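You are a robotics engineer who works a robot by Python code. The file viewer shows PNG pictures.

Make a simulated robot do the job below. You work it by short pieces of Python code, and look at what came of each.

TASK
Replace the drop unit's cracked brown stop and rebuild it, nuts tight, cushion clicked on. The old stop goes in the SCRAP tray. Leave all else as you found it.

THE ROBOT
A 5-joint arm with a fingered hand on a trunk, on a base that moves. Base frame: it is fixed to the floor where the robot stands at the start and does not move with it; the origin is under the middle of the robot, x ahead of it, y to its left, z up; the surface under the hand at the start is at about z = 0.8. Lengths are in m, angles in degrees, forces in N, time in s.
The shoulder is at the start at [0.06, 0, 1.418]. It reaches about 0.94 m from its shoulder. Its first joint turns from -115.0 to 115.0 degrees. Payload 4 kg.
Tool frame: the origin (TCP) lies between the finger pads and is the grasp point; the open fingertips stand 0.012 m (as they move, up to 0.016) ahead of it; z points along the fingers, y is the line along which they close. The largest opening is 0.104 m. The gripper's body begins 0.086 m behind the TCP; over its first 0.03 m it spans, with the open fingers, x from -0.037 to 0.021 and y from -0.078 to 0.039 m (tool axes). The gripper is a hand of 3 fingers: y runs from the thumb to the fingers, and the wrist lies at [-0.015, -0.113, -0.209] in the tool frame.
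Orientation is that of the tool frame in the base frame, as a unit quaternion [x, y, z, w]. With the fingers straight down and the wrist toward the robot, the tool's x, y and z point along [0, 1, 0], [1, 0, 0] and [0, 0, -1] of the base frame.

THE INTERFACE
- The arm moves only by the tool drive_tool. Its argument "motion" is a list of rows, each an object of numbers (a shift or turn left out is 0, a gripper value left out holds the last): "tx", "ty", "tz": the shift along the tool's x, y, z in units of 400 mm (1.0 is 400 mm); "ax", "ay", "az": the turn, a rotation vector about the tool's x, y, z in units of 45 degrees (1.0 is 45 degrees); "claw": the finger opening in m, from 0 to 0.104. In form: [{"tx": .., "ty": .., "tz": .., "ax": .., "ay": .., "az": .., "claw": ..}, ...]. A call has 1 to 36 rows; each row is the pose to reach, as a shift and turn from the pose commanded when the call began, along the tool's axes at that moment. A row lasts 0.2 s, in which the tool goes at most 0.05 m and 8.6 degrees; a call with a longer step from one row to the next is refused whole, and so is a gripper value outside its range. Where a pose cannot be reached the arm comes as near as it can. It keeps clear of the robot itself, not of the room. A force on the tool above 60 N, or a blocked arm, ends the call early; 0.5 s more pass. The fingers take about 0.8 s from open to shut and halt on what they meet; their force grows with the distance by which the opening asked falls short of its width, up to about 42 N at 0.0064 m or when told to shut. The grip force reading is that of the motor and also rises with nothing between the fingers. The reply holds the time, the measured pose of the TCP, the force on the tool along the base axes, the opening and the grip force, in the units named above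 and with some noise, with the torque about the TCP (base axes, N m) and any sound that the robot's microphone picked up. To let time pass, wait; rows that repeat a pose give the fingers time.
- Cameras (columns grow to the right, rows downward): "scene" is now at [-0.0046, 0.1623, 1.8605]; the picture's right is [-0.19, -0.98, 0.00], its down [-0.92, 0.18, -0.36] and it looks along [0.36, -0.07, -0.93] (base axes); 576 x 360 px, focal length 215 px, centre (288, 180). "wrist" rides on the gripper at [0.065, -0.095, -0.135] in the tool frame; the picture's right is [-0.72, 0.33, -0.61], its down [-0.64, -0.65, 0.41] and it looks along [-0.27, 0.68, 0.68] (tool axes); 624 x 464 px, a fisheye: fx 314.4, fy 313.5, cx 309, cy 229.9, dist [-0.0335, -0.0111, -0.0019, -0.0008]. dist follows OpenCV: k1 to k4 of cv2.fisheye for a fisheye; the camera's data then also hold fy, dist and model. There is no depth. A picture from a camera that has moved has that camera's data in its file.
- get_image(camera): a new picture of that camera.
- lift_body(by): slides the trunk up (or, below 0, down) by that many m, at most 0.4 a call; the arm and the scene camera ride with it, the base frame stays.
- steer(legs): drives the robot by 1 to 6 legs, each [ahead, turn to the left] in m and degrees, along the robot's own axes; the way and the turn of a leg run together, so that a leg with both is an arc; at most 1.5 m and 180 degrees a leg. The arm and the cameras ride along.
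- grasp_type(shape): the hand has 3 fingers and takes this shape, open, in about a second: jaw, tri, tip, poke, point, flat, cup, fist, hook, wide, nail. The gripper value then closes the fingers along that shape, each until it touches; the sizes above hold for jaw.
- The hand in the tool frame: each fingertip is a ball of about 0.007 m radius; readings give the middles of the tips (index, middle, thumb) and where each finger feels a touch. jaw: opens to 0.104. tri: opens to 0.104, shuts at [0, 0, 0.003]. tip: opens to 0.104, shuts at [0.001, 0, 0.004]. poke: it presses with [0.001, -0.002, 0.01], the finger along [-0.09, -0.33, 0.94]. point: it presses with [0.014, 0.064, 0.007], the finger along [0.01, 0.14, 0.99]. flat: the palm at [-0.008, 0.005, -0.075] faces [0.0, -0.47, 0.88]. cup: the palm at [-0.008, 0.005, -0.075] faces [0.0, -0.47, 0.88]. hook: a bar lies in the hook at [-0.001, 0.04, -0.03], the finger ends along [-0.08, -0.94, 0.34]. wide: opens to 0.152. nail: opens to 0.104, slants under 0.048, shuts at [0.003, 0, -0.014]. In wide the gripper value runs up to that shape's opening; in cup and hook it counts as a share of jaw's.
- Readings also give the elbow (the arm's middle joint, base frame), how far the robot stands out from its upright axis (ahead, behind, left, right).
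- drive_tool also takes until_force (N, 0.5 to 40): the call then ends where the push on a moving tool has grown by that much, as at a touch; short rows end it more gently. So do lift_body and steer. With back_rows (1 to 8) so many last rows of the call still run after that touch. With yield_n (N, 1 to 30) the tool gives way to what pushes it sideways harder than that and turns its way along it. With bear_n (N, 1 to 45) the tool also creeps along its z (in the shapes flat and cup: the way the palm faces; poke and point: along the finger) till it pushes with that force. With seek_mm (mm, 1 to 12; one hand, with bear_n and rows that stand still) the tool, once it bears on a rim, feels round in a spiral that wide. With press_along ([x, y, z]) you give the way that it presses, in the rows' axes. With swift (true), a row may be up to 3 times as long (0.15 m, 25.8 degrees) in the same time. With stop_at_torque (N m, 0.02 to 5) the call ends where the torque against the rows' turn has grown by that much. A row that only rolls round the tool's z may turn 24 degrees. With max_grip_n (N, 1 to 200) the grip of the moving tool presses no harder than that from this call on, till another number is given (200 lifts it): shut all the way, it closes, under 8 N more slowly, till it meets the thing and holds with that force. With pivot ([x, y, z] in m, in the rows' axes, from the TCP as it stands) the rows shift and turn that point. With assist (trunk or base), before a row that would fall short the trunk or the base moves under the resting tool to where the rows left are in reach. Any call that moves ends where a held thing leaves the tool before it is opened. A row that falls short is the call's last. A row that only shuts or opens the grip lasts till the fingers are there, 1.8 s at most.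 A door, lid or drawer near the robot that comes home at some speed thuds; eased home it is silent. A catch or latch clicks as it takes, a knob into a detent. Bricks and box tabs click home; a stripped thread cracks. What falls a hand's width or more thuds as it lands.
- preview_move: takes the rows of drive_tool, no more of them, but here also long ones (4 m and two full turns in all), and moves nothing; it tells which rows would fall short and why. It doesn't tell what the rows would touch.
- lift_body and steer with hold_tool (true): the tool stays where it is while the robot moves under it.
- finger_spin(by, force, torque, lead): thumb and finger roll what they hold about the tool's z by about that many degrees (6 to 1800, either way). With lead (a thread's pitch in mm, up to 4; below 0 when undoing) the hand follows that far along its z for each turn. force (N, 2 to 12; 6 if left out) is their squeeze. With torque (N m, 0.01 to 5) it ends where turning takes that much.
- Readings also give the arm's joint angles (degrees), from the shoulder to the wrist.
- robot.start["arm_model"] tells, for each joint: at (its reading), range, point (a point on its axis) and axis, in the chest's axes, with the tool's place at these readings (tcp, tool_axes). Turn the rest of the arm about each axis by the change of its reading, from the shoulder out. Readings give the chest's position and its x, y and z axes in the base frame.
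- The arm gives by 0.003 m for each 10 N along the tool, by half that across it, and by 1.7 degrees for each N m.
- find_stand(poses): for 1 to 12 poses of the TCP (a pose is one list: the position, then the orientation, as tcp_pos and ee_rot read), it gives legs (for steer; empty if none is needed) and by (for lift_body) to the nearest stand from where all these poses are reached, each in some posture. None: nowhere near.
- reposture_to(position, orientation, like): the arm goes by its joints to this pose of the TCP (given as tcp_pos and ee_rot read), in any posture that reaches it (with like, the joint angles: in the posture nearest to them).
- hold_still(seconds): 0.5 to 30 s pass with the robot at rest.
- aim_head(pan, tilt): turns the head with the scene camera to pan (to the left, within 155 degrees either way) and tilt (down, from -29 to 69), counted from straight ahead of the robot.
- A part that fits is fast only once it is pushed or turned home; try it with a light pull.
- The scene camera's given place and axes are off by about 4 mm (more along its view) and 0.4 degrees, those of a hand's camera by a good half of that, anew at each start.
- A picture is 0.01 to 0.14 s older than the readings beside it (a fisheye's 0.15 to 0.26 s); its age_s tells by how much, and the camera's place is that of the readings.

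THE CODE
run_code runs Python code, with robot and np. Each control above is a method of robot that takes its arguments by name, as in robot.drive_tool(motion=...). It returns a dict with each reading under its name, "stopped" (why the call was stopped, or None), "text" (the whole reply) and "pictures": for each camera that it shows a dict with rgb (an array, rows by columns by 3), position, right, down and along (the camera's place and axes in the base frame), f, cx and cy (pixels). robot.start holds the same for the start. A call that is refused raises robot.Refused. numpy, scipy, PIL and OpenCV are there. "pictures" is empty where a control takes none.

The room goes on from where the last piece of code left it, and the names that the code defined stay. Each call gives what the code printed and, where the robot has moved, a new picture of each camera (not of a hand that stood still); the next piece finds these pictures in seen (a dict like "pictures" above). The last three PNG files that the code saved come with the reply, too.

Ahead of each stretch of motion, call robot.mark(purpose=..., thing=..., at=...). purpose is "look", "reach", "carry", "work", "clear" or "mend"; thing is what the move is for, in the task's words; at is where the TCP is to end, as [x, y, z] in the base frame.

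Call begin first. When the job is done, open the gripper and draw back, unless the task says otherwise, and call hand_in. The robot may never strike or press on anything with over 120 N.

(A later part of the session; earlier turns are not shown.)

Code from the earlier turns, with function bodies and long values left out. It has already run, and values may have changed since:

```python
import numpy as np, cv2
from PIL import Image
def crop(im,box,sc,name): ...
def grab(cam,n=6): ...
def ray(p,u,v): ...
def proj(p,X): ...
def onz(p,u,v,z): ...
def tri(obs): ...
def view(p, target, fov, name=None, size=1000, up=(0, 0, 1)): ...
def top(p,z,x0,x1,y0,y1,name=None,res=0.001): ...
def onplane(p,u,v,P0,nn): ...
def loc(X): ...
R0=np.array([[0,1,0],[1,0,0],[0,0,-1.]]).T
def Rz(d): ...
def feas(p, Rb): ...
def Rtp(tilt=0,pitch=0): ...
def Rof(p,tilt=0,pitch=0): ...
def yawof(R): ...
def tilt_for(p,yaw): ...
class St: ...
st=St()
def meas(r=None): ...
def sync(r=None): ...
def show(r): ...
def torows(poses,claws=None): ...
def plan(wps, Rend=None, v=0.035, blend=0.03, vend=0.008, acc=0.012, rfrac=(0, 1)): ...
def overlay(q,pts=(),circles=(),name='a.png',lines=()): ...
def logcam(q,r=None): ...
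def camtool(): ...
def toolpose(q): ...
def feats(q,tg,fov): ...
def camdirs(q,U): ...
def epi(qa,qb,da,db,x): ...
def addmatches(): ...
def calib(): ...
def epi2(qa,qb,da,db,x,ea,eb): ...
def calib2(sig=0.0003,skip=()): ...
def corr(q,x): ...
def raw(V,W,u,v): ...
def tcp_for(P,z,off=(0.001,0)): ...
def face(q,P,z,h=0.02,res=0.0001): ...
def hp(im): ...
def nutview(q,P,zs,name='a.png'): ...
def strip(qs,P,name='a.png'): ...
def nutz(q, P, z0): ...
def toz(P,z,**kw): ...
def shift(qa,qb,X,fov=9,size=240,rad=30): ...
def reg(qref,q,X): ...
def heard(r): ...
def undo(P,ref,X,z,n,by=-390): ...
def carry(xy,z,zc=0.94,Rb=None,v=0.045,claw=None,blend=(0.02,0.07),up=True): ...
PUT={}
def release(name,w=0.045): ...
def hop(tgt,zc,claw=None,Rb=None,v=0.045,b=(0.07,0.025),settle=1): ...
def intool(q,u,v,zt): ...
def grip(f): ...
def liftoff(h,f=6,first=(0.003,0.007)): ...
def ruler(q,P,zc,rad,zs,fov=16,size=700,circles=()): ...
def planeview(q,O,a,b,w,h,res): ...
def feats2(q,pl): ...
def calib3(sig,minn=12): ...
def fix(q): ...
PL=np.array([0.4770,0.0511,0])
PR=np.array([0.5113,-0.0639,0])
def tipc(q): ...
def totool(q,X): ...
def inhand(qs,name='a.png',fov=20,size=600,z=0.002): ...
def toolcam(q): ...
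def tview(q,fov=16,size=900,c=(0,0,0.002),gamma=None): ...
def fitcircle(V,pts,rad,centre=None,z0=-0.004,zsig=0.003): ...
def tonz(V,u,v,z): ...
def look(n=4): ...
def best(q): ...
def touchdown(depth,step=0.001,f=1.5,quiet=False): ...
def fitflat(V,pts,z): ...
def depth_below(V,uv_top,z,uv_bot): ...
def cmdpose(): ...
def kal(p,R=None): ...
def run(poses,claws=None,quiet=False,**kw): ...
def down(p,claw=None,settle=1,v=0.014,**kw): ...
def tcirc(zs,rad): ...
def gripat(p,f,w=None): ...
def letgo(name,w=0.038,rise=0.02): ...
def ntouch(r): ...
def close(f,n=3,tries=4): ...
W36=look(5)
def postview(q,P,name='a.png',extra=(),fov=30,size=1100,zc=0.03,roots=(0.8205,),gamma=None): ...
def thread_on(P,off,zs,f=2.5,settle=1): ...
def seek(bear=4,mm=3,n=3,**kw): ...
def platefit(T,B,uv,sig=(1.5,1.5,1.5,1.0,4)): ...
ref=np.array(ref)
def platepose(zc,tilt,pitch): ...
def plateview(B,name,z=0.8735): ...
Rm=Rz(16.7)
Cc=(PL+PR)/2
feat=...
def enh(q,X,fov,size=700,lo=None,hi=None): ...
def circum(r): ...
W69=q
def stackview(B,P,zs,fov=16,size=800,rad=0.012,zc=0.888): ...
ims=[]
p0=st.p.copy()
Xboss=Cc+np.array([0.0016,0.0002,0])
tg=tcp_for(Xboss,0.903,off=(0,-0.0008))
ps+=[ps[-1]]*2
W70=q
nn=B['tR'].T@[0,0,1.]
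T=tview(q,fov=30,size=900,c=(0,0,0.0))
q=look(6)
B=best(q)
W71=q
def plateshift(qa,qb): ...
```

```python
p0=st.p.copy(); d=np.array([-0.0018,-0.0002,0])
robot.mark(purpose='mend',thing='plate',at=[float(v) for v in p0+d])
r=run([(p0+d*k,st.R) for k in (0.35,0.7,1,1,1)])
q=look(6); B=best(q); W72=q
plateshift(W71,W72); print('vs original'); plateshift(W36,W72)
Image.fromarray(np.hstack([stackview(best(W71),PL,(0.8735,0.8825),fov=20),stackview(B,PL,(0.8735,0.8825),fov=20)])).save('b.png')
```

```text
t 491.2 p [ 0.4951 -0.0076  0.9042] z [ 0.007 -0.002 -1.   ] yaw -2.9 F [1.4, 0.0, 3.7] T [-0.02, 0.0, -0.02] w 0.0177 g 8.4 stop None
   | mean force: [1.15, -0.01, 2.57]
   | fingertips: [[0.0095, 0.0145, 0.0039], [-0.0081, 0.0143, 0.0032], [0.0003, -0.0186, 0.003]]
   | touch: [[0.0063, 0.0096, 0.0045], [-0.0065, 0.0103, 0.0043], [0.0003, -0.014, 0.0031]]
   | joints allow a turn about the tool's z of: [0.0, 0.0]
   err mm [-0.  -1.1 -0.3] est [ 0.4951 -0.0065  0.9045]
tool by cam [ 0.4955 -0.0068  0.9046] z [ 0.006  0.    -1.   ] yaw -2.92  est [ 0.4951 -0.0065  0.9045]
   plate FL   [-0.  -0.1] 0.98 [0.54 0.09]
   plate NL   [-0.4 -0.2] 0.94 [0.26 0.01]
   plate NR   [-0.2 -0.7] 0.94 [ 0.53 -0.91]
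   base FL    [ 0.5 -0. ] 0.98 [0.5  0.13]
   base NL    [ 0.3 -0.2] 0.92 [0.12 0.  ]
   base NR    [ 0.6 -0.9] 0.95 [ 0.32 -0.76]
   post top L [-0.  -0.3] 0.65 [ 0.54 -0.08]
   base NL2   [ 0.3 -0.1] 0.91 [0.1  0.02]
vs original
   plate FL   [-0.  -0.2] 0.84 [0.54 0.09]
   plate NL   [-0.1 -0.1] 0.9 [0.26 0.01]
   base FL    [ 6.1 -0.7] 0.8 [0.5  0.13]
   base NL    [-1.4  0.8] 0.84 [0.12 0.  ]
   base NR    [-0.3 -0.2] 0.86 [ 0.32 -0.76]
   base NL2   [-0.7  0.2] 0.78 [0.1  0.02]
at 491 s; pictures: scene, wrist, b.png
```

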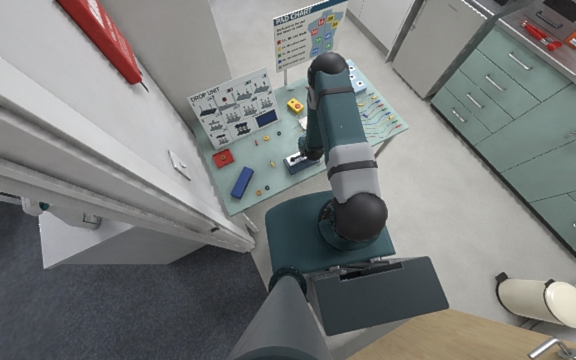

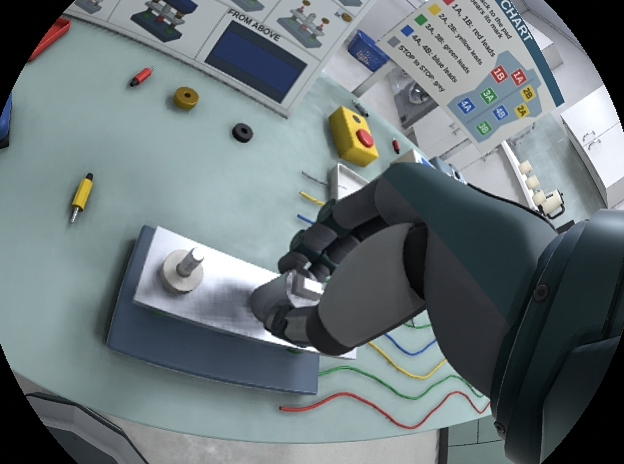

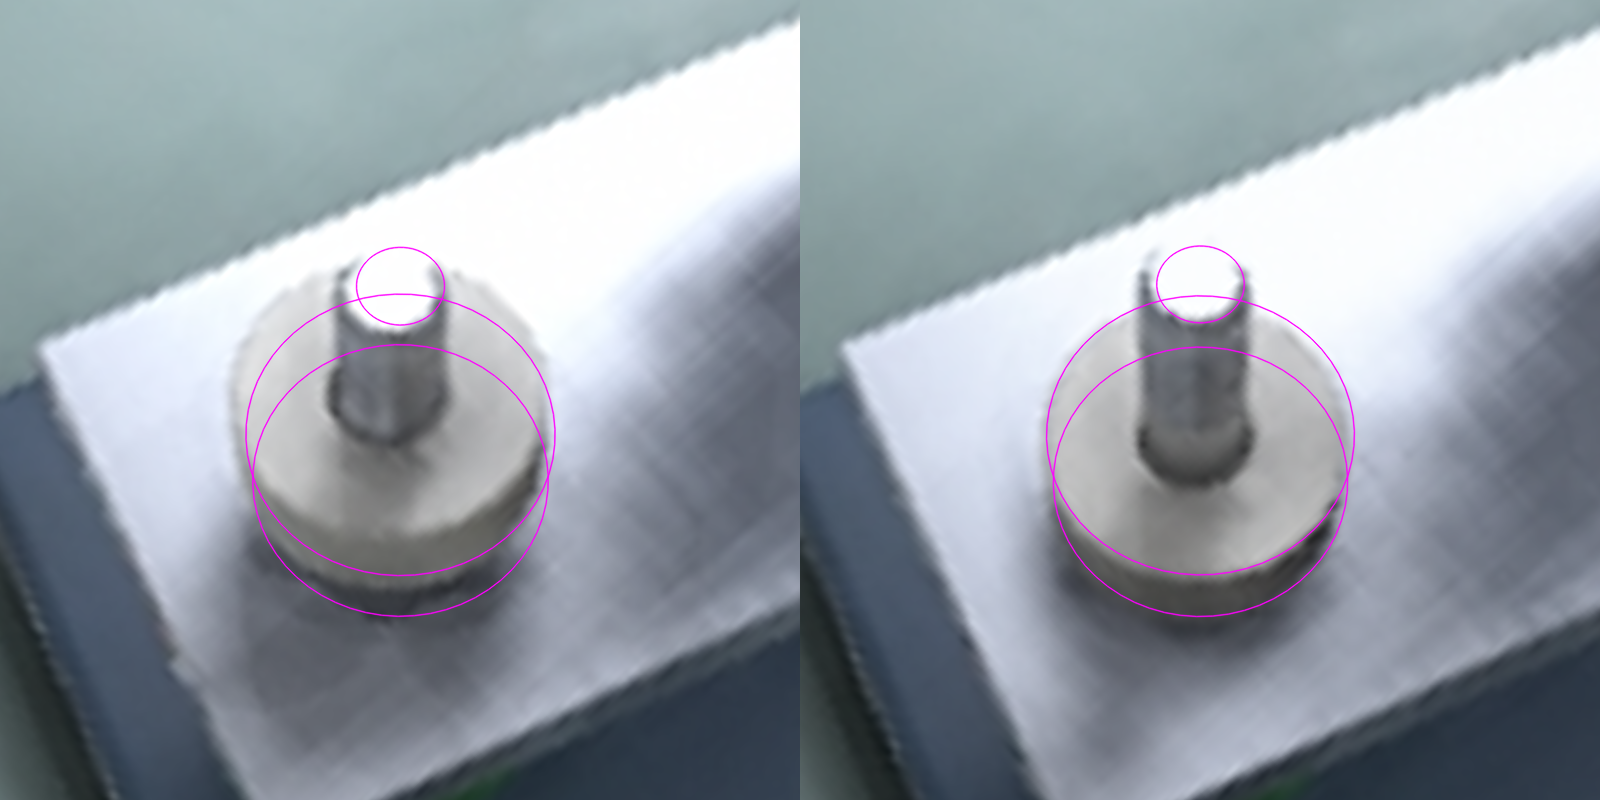

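```python
p0=st.p.copy(); d=np.array([-0.0010,-0.0004,0.0006])
robot.mark(purpose='mend',thing='plate',at=[float(v) for v in p0+d])
r=run([(p0+d*k,st.R) for k in (0.5,1,1,1)])
q=look(6); B=best(q); W73=q
plateshift(W72,W73); print('vs start'); plateshift(W70,W73)
ims=[]
for Q in (W70,W73):
    Q=best(Q); V=view(Q,ref[2]-[0,0,0.02],22,size=800); ims.append(overlay(V,pts=[ref[2],feat['base NR']],name='tmp.bmp'))
Image.fromarray(np.hstack(ims)).save('b.png')
```

```text
t 492.1 p [ 0.4927 -0.0067  0.9042] z [ 0.006 -0.    -1.   ] yaw -2.9 F [1.0, -0.3, 0.5] T [0.01, -0.02, 0.0] w 0.0175 g 8.5 stop None
   | mean force: [1.12, -0.17, 0.43]
   | fingertips: [[0.0097, 0.0144, 0.0033], [-0.0081, 0.0143, 0.0032], [0.0003, -0.0186, 0.003]]
   | touch: [[0.0066, 0.01, 0.0039], [-0.0061, 0.0097, 0.0037], [0.0001, -0.0139, 0.0025]]
   | joints allow a turn about the tool's z of: [0.0, 0.0]
   err mm [-1.4  0.2 -0.9] est [ 0.4935 -0.0068  0.9047]
tool by cam [ 0.493  -0.0075  0.9041] z [ 0.008  0.001 -1.   ] yaw -2.92  est [ 0.4933 -0.007   0.9045]
   plate FL   [-1.4 -0.4] 0.95 [0.55 0.09]
   plate NL   [-1.6 -0.4] 0.97 [0.28 0.02]
   plate NR   [-1.3 -1. ] 0.86 [ 0.55 -0.91]
   base FL    [-0.9 -0.2] 0.95 [0.51 0.13]
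   base NL    [-0.4 -0.2] 0.91 [0.12 0.  ]
   base NR    [-0.   0.2] 0.92 [ 0.33 -0.76]
   post top L [-1.3  0. ] 0.65 [ 0.56 -0.08]
   base NL2   [-0.4 -0.1] 0.91 [0.11 0.02]
vs start
   plate FL   [-2.3 -0.4] 0.93 [0.55 0.09]
   plate NL   [-2.9 -0.7] 0.96 [0.28 0.02]
   base FL    [-1.3 -0.1] 0.92 [0.51 0.13]
   base NL    [-0.5 -0.3] 0.88 [0.12 0.  ]
   base NR    [ 0.1 -0.4] 0.88 [ 0.33 -0.76]
   base NL2   [-0.5 -0.1] 0.92 [0.11 0.02]
at 492 s; pictures: scene, wrist, b.png
```

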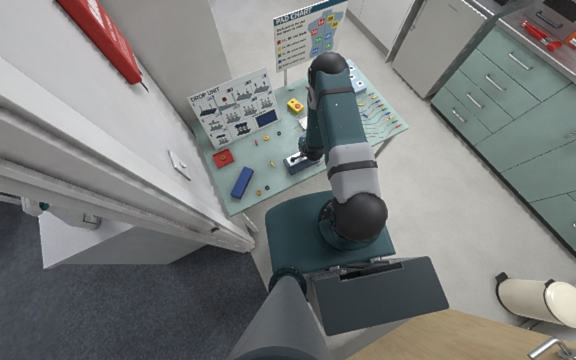

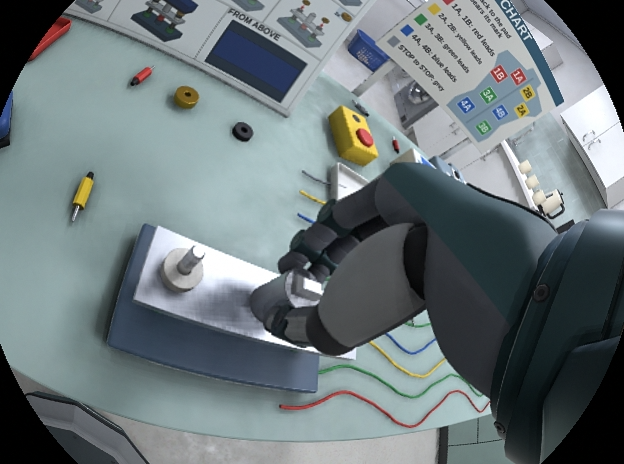

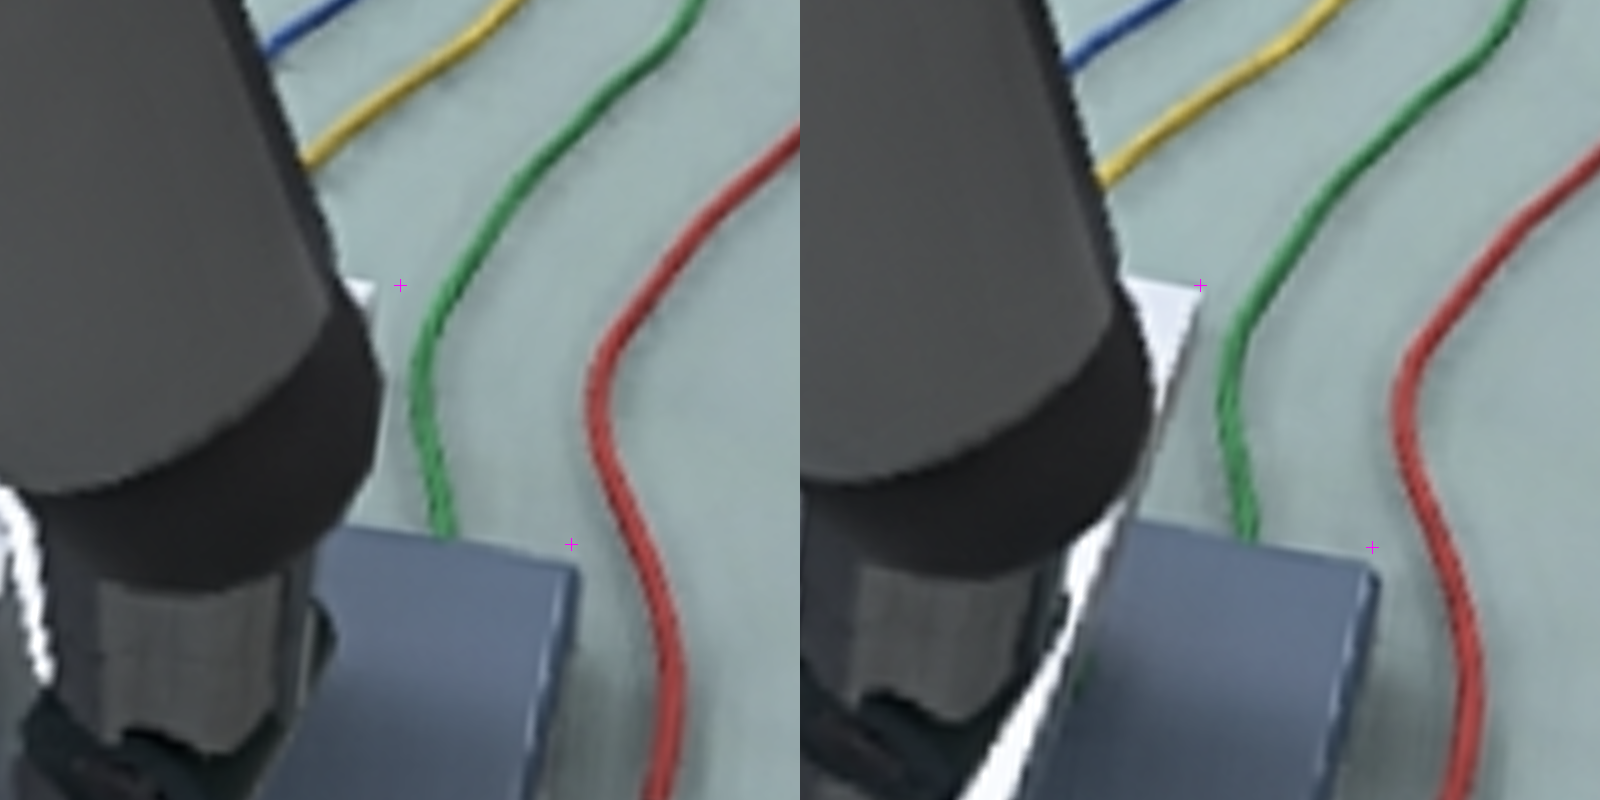

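```python
p0=st.p.copy()
robot.mark(purpose='clear',thing='plate',at=[float(p0[0]),float(p0[1]),0.945])
r=run([(p0,st.R)]*2+[(p0+[0,0,0.004],st.R)],[0.030,0.038,0.038],quiet=True)
XRL=np.array(PUT['left ring']['X']); tg=tcp_for(XRL,0.828,off=(0,-0.0008))
robot.mark(purpose='reach',thing='left ring',at=[float(tg[0]),float(tg[1]),0.8125])
r=hop(tg,0.955,claw=0.036,Rb=R0,v=0.045,b=(0.025,0.06),settle=2)
q=look(6); B=best(q); T=tview(q,fov=34,size=900,c=(0,0,0.015)); nn=B['tR'].T@[0,0,1.]
print(totool(B,XRL))
overlay(T,circles=[(totool(B,XRL),0.012,nn),(totool(B,XRL),0.0045,nn),(totool(B,XRL-[0,0,0.008]),0.012,nn)],name='a.png'); W74=q
```

```text
t 496.7 p [0.3756 0.2035 0.8274] z [ 0.004  0.002 -1.   ] yaw 30.4 F [0.2, 0.6, 0.2] T [-0.01, 0.02, -0.01] w 0.0357 g 0.1 stop None
   | mean force: [0.37, -0.11, -0.39]
   | fingertips: [[0.0081, 0.0253, 0.0035], [-0.0081, 0.0252, 0.005], [0.0003, -0.0261, 0.0034]]
   | joints allow a turn about the tool's z of: [0.0, 0.0]
   err mm [-1.3 -0.1 -0.6] est [0.3758 0.2035 0.8275]
tool by cam [0.3767 0.2043 0.8271] z [ 0.001  0.004 -1.   ] yaw 30.27  est [0.3762 0.2039 0.8273]
[-0.0006474  -0.00042272  0.01932377]
at 497 s; pictures: scene, wrist, a.png
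```

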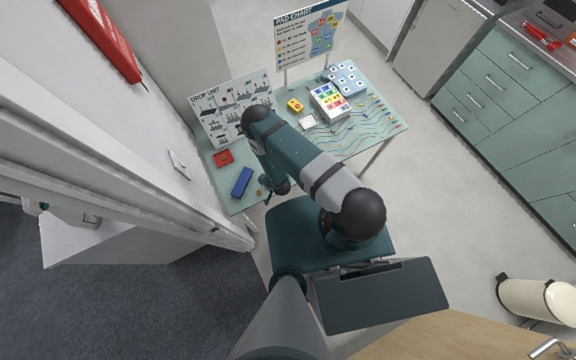

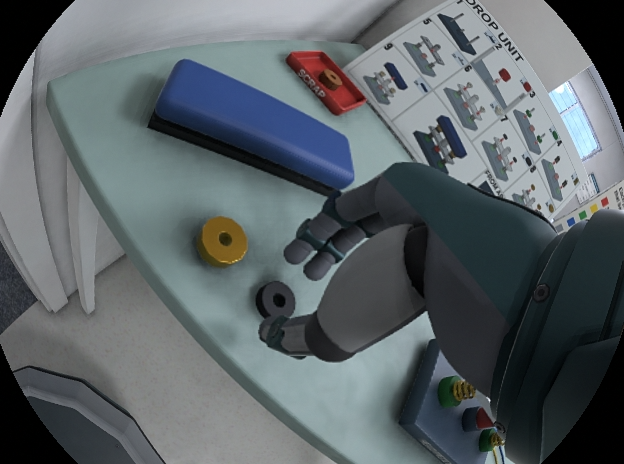

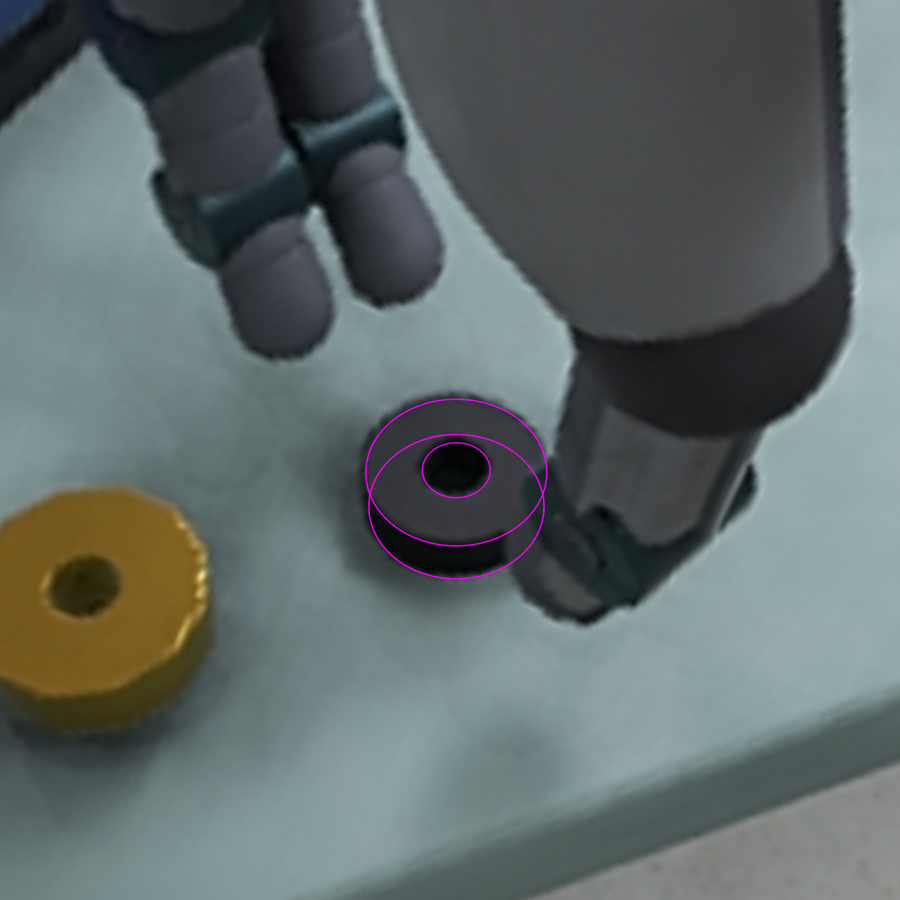

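```python
ct=tonz(T,456,467,totool(B,XRL)[2]); Xw=B['tp']+B['tR']@ct; print(np.round(Xw,4))
ps=[tcp_for(Xw,z,off=(0,-0.0008)) for z in (0.823,0.8185,0.8155,0.8142,0.8133,0.8125,0.8117,0.811)]
r=run([(p,feas(p,st.R)) for p in ps],[0.032]*len(ps),until_force=1.5)
print(r['text'])
```

```text
[0.3766 0.2031 0.808 ]
t 498.9 p [0.379  0.2054 0.8119] z [ 0.004  0.002 -1.   ] yaw 30.4 F [-0.4, -0.1, 0.0] T [0.02, 0.03, -0.03] w 0.0321 g 0.0 stop stopped in row 8: the force on the tool changed by as much as was asked; the commanded pose now lies on the row's line, as far along as the tool got
   | fingertips: [[0.0094, 0.0234, 0.0041], [-0.009, 0.0231, 0.0042], [-0.0002, -0.0238, 0.0032]]
   | touch: [-, -, [0.0044, -0.0277, 0.0122]]
   | joints allow a turn about the tool's z of: [0.0, 0.0]
   | stopped in row 8: the force on the tool changed by as much as was asked; the commanded pose now lies on the row's line, as far along as the tool got
   err mm [1.7 1.9 0.9] est [0.3773 0.2035 0.8119]
t: 498.9
tcp_pos: [0.379, 0.2054, 0.8119]
ee_rot: [0.497, 0.868, 0.002, 0.001]
wrist_force: [-0.4, -0.1, 0.0]
torque: [0.02, 0.03, -0.03]
gripper_width: 0.0321
grasp_force: 0.0
shape: tri
fingertips: [[0.0094, 0.0234, 0.0041], [-0.009, 0.0231, 0.0042], [-0.0002, -0.0238, 0.0032]]
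touch: [-, -, [0.0044, -0.0277, 0.0122]]
joint angles: [-30.4, 91.8, 0.0, 106.1, 0.0, -55.0, 0.1]
elbow: [0.3512, 0.1713, 1.3665]
joints allow a turn about the tool's z of: [0.0, 0.0]
trunk travel left (down, up): [-0.931, 0.059]
robot x, y, heading: [0.0001, -0.0026, 0.2]
stands out: [0.44, 0.286, 0.326, 0.326]
chest position: [0.0, 0.0, 1.4177]
chest axes: [[1.0, 0.0, 0.0001], [0.0, 1.0, -0.0001], [-0.0001, 0.0001, 1.0]]
head pan, tilt: [-11.0, 68.8]
stopped in row 8: the force on the tool changed by as much as was asked; the commanded pose now lies on the row's line, as far along as the tool got
at 499 s; pictures: scene, wrist
```

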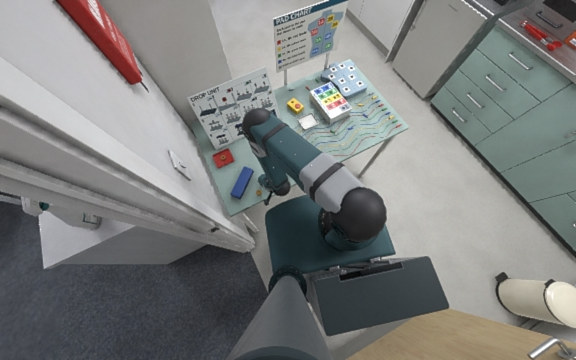

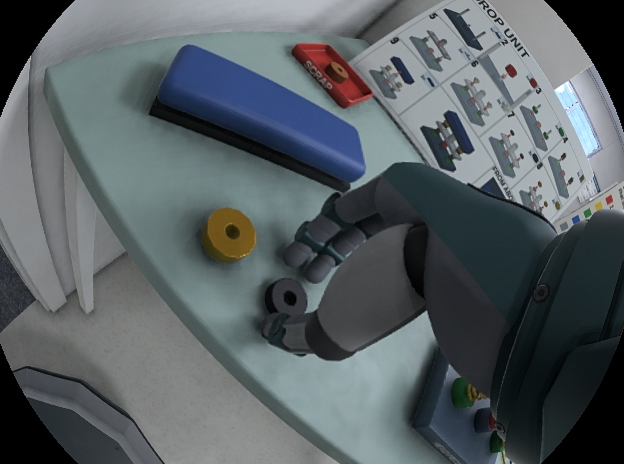

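```python
r=close(5)
q=look(4); B=best(q); T=tview(q,fov=22,size=900,c=(0,0,0.004),gamma=(0.6,200)); nn=B['tR'].T@[0,0,1.]
zt=0.0045
overlay(T,circles=[(np.array([0,-0.001,zt]),0.012,nn),(np.array([0,-0.001,zt]),0.0045,nn)],name='a.png'); print(circum(st.last))
```

```text
t 500.3 p [0.3789 0.2054 0.8121] z [ 0.004  0.002 -1.   ] yaw 30.4 F [-1.2, -0.5, 1.7] T [-0.02, 0.03, -0.02] w 0.0155 g 4.8 stop None
   | mean force: [-0.16, 0.61, 1.96]
   | fingertips: [[0.0093, 0.0127, 0.0041], [-0.0085, 0.0161, 0.0037], [-0.0004, -0.0171, 0.0033]]
   | touch: [[0.005, 0.0095, 0.0055], [-0.007, 0.0097, 0.0038], [-0.0009, -0.0123, 0.0034]]
   | joints allow a turn about the tool's z of: [0.0, 0.0]
tool by cam [0.3788 0.2043 0.8114] z [ 0.002  0.004 -1.   ] yaw 30.39  est [0.3779 0.2039 0.8115]
(array([-2.3,  0. ]), np.float64(17.2))
at 500 s; pictures: scene, wrist, a.png
```

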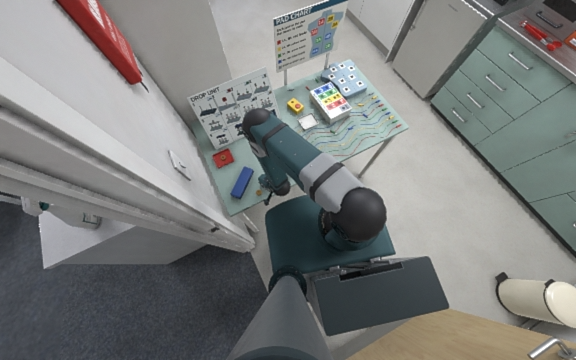

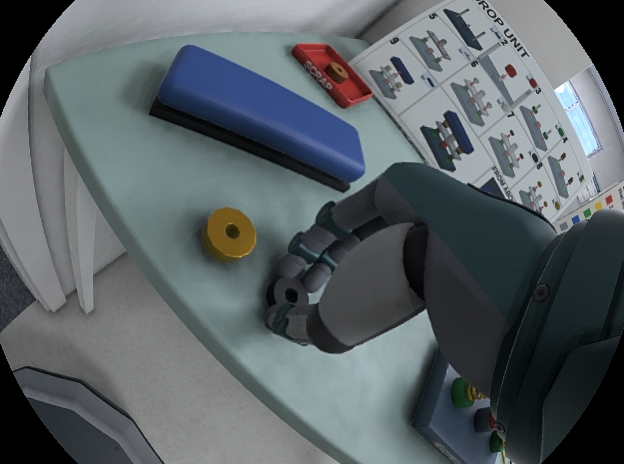

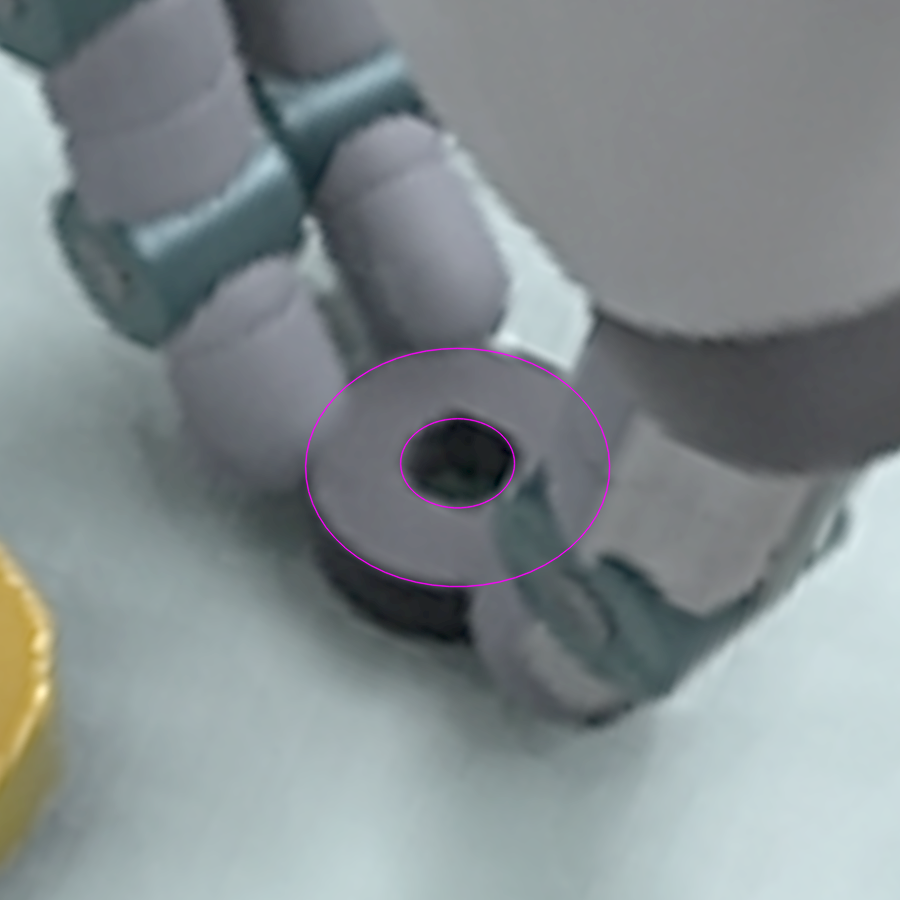

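```python
c=tonz(T,460,460,0.004); print(c); off=(-0.0005,-0.0005)
tg=tcp_for(PL,0.9225,off=off)
robot.mark(purpose='carry',thing='left ring',at=[float(v) for v in tcp_for(PL,0.895,off=off)])
p0=st.p.copy(); r=run([(p0+[0,0,z],st.R) for z in (0.002,0.005,0.010)],quiet=True); print(ntouch(r),r['gripper_width'],r['stopped'])
if ntouch(r)==3 and r['gripper_width']>0.012:
    r=hop(tg,0.948,Rb=R0,v=0.035,b=(0.06,0.02),settle=2)
q=look(6); B=best(q); nn=B['tR'].T@[0,0,1.]; W75=q
T,B=postview(q,PL,'a.png',extra=[(c,0.012,nn),(c,0.0045,nn),(c-0.008*nn,0.012,nn)],fov=24,size=1100,zc=0.015,roots=(0.8825,),gamma=(0.7,255))
print('post top in tool',totool(B,PL+[0,0,0.9063]),circum(st.last))
Image.fromarray(stackview(B,PR,(0.8735,0.8825),fov=14)).save('b.png')
```

```text
[-8.66577788e-05 -1.27756932e-03  4.00000000e-03]
3 0.0154 None
t 504.2 p [0.4779 0.0512 0.9234] z [ 0.  0. -1.] yaw 4.9 F [0.5, 0.2, 0.0] T [-0.01, -0.01, 0.0] w 0.0158 g 5.1 stop None
   | mean force: [-0.22, -0.25, -0.23]
   | fingertips: [[0.009, 0.0135, 0.0055], [-0.0085, 0.0161, 0.0037], [0.0001, -0.0173, 0.003]]
   | touch: [[0.0074, 0.009, 0.0058], [-0.0075, 0.0103, 0.0049], [-0.0016, -0.0122, 0.0048]]
   | joints allow a turn about the tool's z of: [0.0, 0.0]
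   err mm [ 0.4 -0.4  0.9] est [0.4778 0.0513 0.9232]
tool by cam [0.477  0.0502 0.9239] z [-0.    -0.001 -1.   ] yaw 5.04  est [0.4775 0.0508 0.9235]
post top in tool [ 0.00033797 -0.00042971  0.01722349] (array([-2., -0.]), np.float64(17.4))
at 504 s; pictures: scene, wrist, a.png, b.png
```

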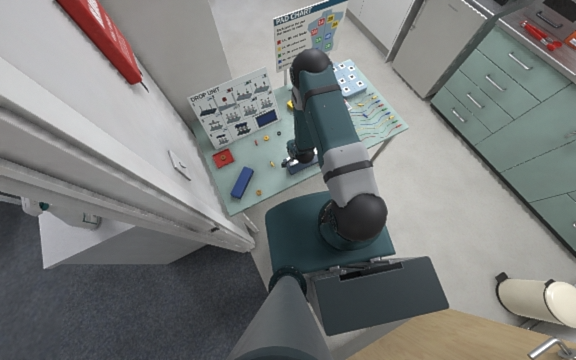

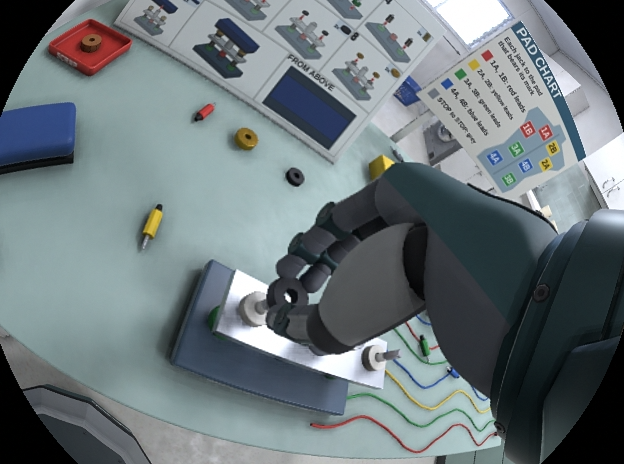

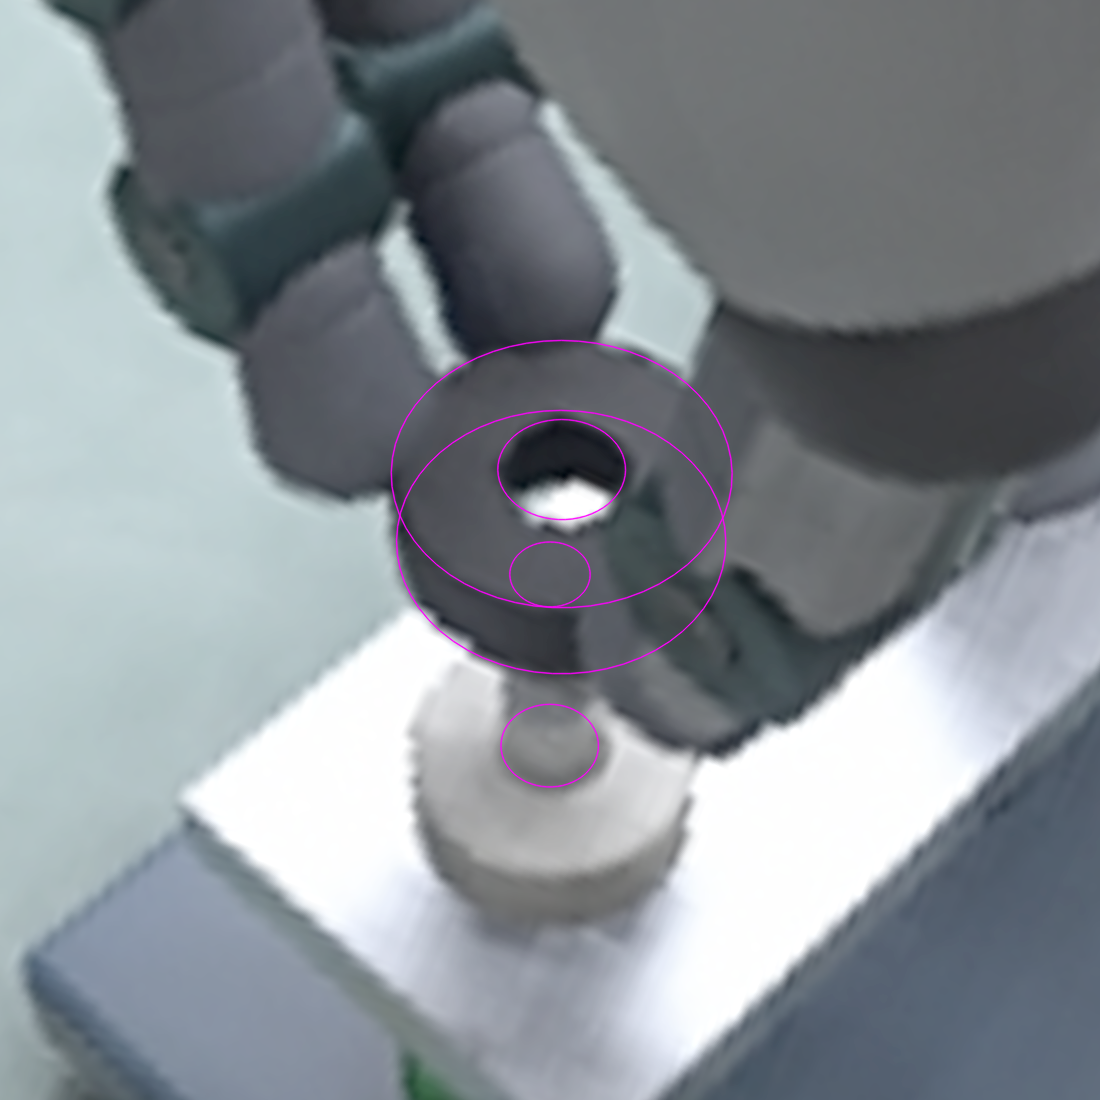

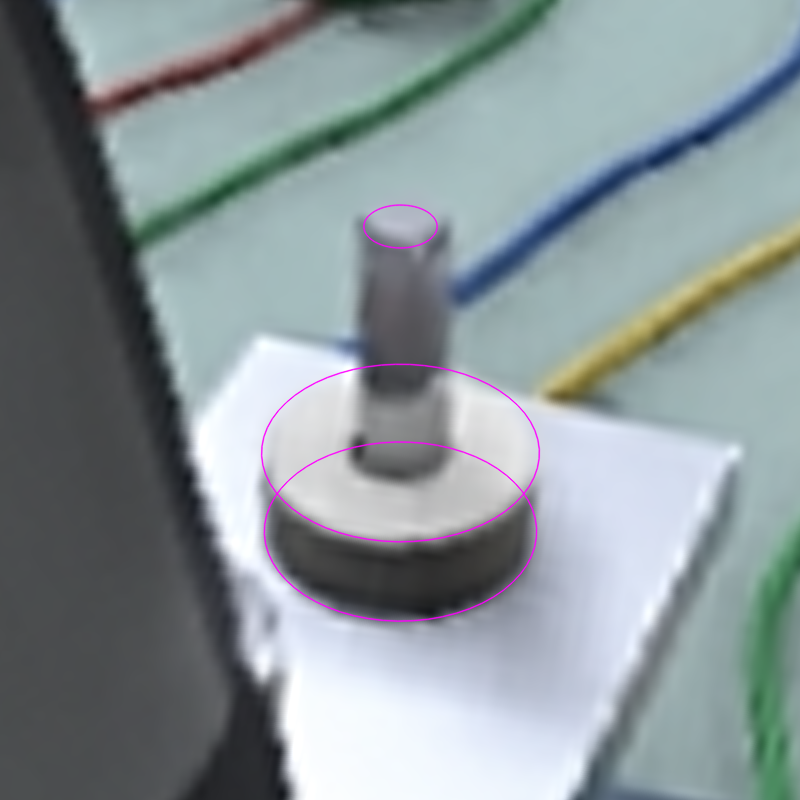

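```python
ctop=tonz(T,562,473,0.0045); cb=tonz(T,565,531,0.0125); print(np.round(ctop*1000,1),np.round(cb*1000,1))
off=tuple((ctop[:2]+cb[:2])/2); print(off)
r=thread_on(PL,off,[0.9215,0.920,0.9188,0.9176,0.9164,0.915,0.913,0.910],f=1.8,settle=1)
q=look(6); B=best(q); nn=B['tR'].T@[0,0,1.]
T,B=postview(q,PL,'a.png',extra=[(ctop,0.012,nn),(ctop,0.0045,nn)],fov=24,size=1100,zc=0.012,roots=(0.8825,),gamma=(0.7,255))
print('post top in tool',totool(B,PL+[0,0,0.9063]))
```

```text
[-0.1 -1.3  4.5] [-0.8 -0.7 12.5]
(np.float64(-0.00048192039378679163), np.float64(-0.0010246452169853232))
t 506.2 p [0.4772 0.0513 0.9106] z [-0.001  0.001 -1.   ] yaw 5.1 F [-1.0, 0.4, -1.2] T [0.02, -0.02, -0.03] w 0.0153 g 5.1 stop None
   | fingertips: [[0.0094, 0.0124, 0.0055], [-0.0091, 0.0153, 0.0037], [0.0001, -0.0176, 0.0028]]
   | touch: [[0.0046, 0.0087, 0.0045], [-0.0075, 0.0096, 0.0043], [-0.0011, -0.0124, 0.0056]]
   | joints allow a turn about the tool's z of: [0.0, 0.0]
   err mm [-0.8 -0.4  0.6] est [0.4776 0.0515 0.9103]
tool by cam [0.4768 0.0518 0.9104] z [-0.    -0.001 -1.   ] yaw 5.12  est [0.4774 0.0516 0.9103]
post top in tool [-0.0004577  -0.00044627  0.00399876]
at 506 s; pictures: scene, wrist, a.png
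```

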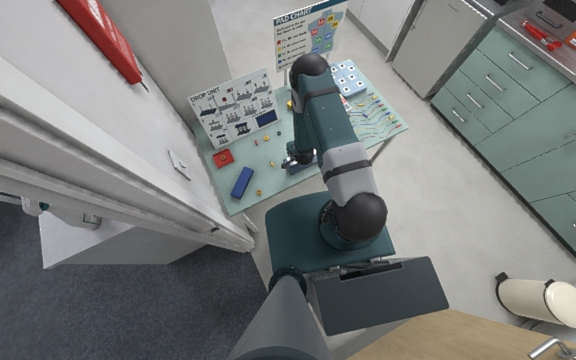

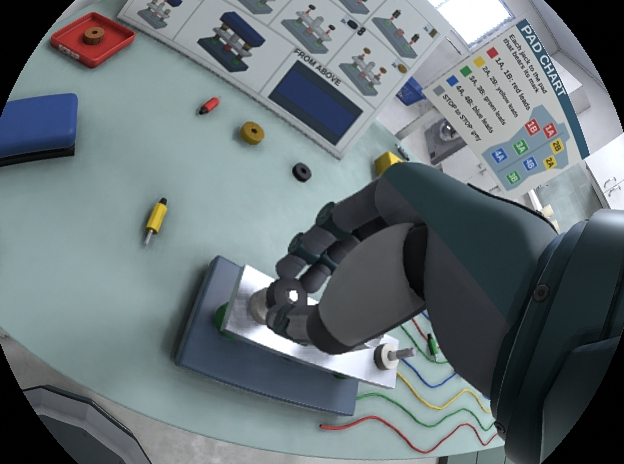

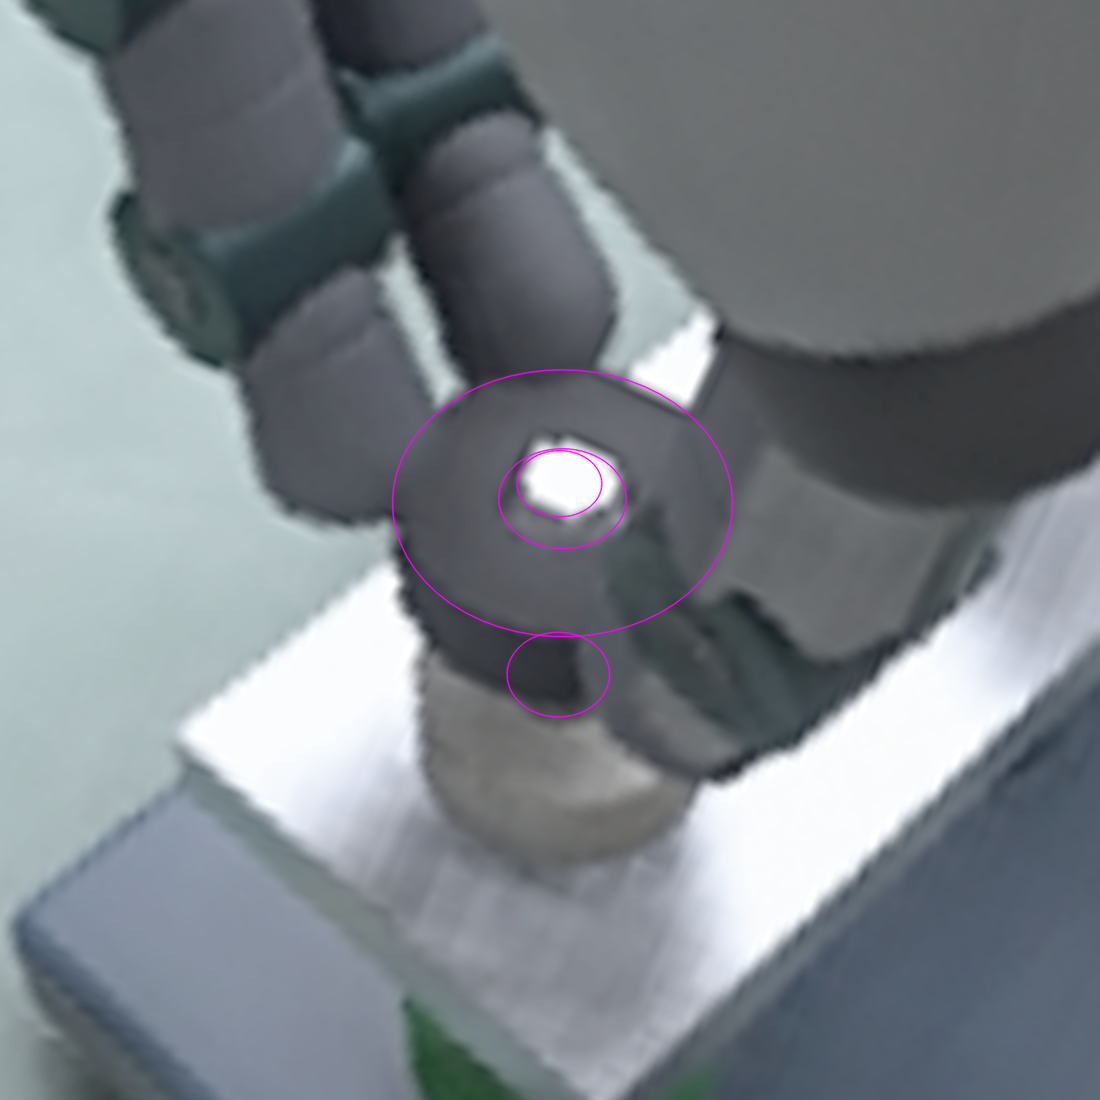

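```python
p0=st.p.copy()
ps=[np.array([p0[0],p0[1],z]) for z in (0.906,0.9015,0.898,0.8962,0.895,0.894,0.894)]
r=run([(p,feas(p,st.R)) for p in ps],until_force=2.2)
q=look(4); W76=q; B=best(q); Image.fromarray(stackview(B,PL,(0.8825,0.8905),fov=20)).save('b.png')
if st.p[2]<0.8975:
    p0=st.p.copy()
    robot.mark(purpose='clear',thing='left ring',at=[float(p0[0]),float(p0[1]),0.93])
    r=run([(p0,st.R)]*2+[(p0+[0,0,0.004],st.R)],[0.028,0.036,0.036],quiet=True)
    XRR=np.array(PUT['right ring']['X']); tg=tcp_for(XRR,0.828,off=(0,-0.0008))
    robot.mark(purpose='reach',thing='right ring',at=[float(tg[0]),float(tg[1]),0.812])
    r=hop(tg,0.945,claw=0.036,Rb=R0,v=0.045,b=(0.02,0.06),settle=2)
    q=look(6); B=best(q); T=tview(q,fov=34,size=900,c=(0,0,0.015)); nn=B['tR'].T@[0,0,1.]
    print(totool(B,XRR))
    overlay(T,circles=[(totool(B,XRR),0.012,nn),(totool(B,XRR),0.0045,nn),(totool(B,XRR-[0,0,0.008]),0.012,nn)],name='a.png'); W77=q
```

```text
t 508.2 p [0.4781 0.0525 0.8952] z [-0.001  0.001 -1.   ] yaw 5.1 F [0.2, -0.6, 2.2] T [-0.03, 0.03, 0.02] w 0.0148 g 4.5 stop stopped in row 7: the force on the tool changed by as much as was asked; the commanded pose now lies on the row's line, as far along as the tool got
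   | fingertips: [[0.0087, 0.0129, 0.0042], [-0.0091, 0.0153, 0.0037], [0.0001, -0.0176, 0.0028]]
   | touch: [[0.0067, 0.0075, 0.0048], [-0.0072, 0.0104, 0.0054], [-0.001, -0.0126, 0.005]]
   | joints allow a turn about the tool's z of: [0.0, 0.0]
   | stopped in row 7: the force on the tool changed by as much as was asked; the commanded pose now lies on the row's line, as far along as the tool got
   err mm [0.7 0.9 1.2] est [0.4774 0.0516 0.8952]
tool by cam [0.4771 0.0518 0.8958] z [-0.002  0.001 -1.   ] yaw 5.0  est [0.4773 0.0517 0.8957]
t 513.2 p [0.6973 0.0832 0.8291] z [-0.003 -0.003 -1.   ] yaw 6.2 F [0.1, 0.3, -0.1] T [-0.01, -0.05, 0.0] w 0.0322 g 0.1 stop None
   | mean force: [0.37, 0.04, 0.12]
   | fingertips: [[0.0088, 0.0252, 0.0044], [-0.008, 0.0247, 0.0046], [-0.0015, -0.0244, 0.0032]]
   | joints allow a turn about the tool's z of: [0.0, 0.0]
   err mm [ 1.  -0.4  1.1] est [0.6971 0.0833 0.8289]
tool by cam [0.6969 0.0838 0.829 ] z [-0.003 -0.001 -1.   ] yaw 6.3  est [0.697  0.0835 0.829 ]
[ 0.00021856 -0.0014839   0.02097033]
at 513 s; pictures: scene, wrist, b.png, a.png
```

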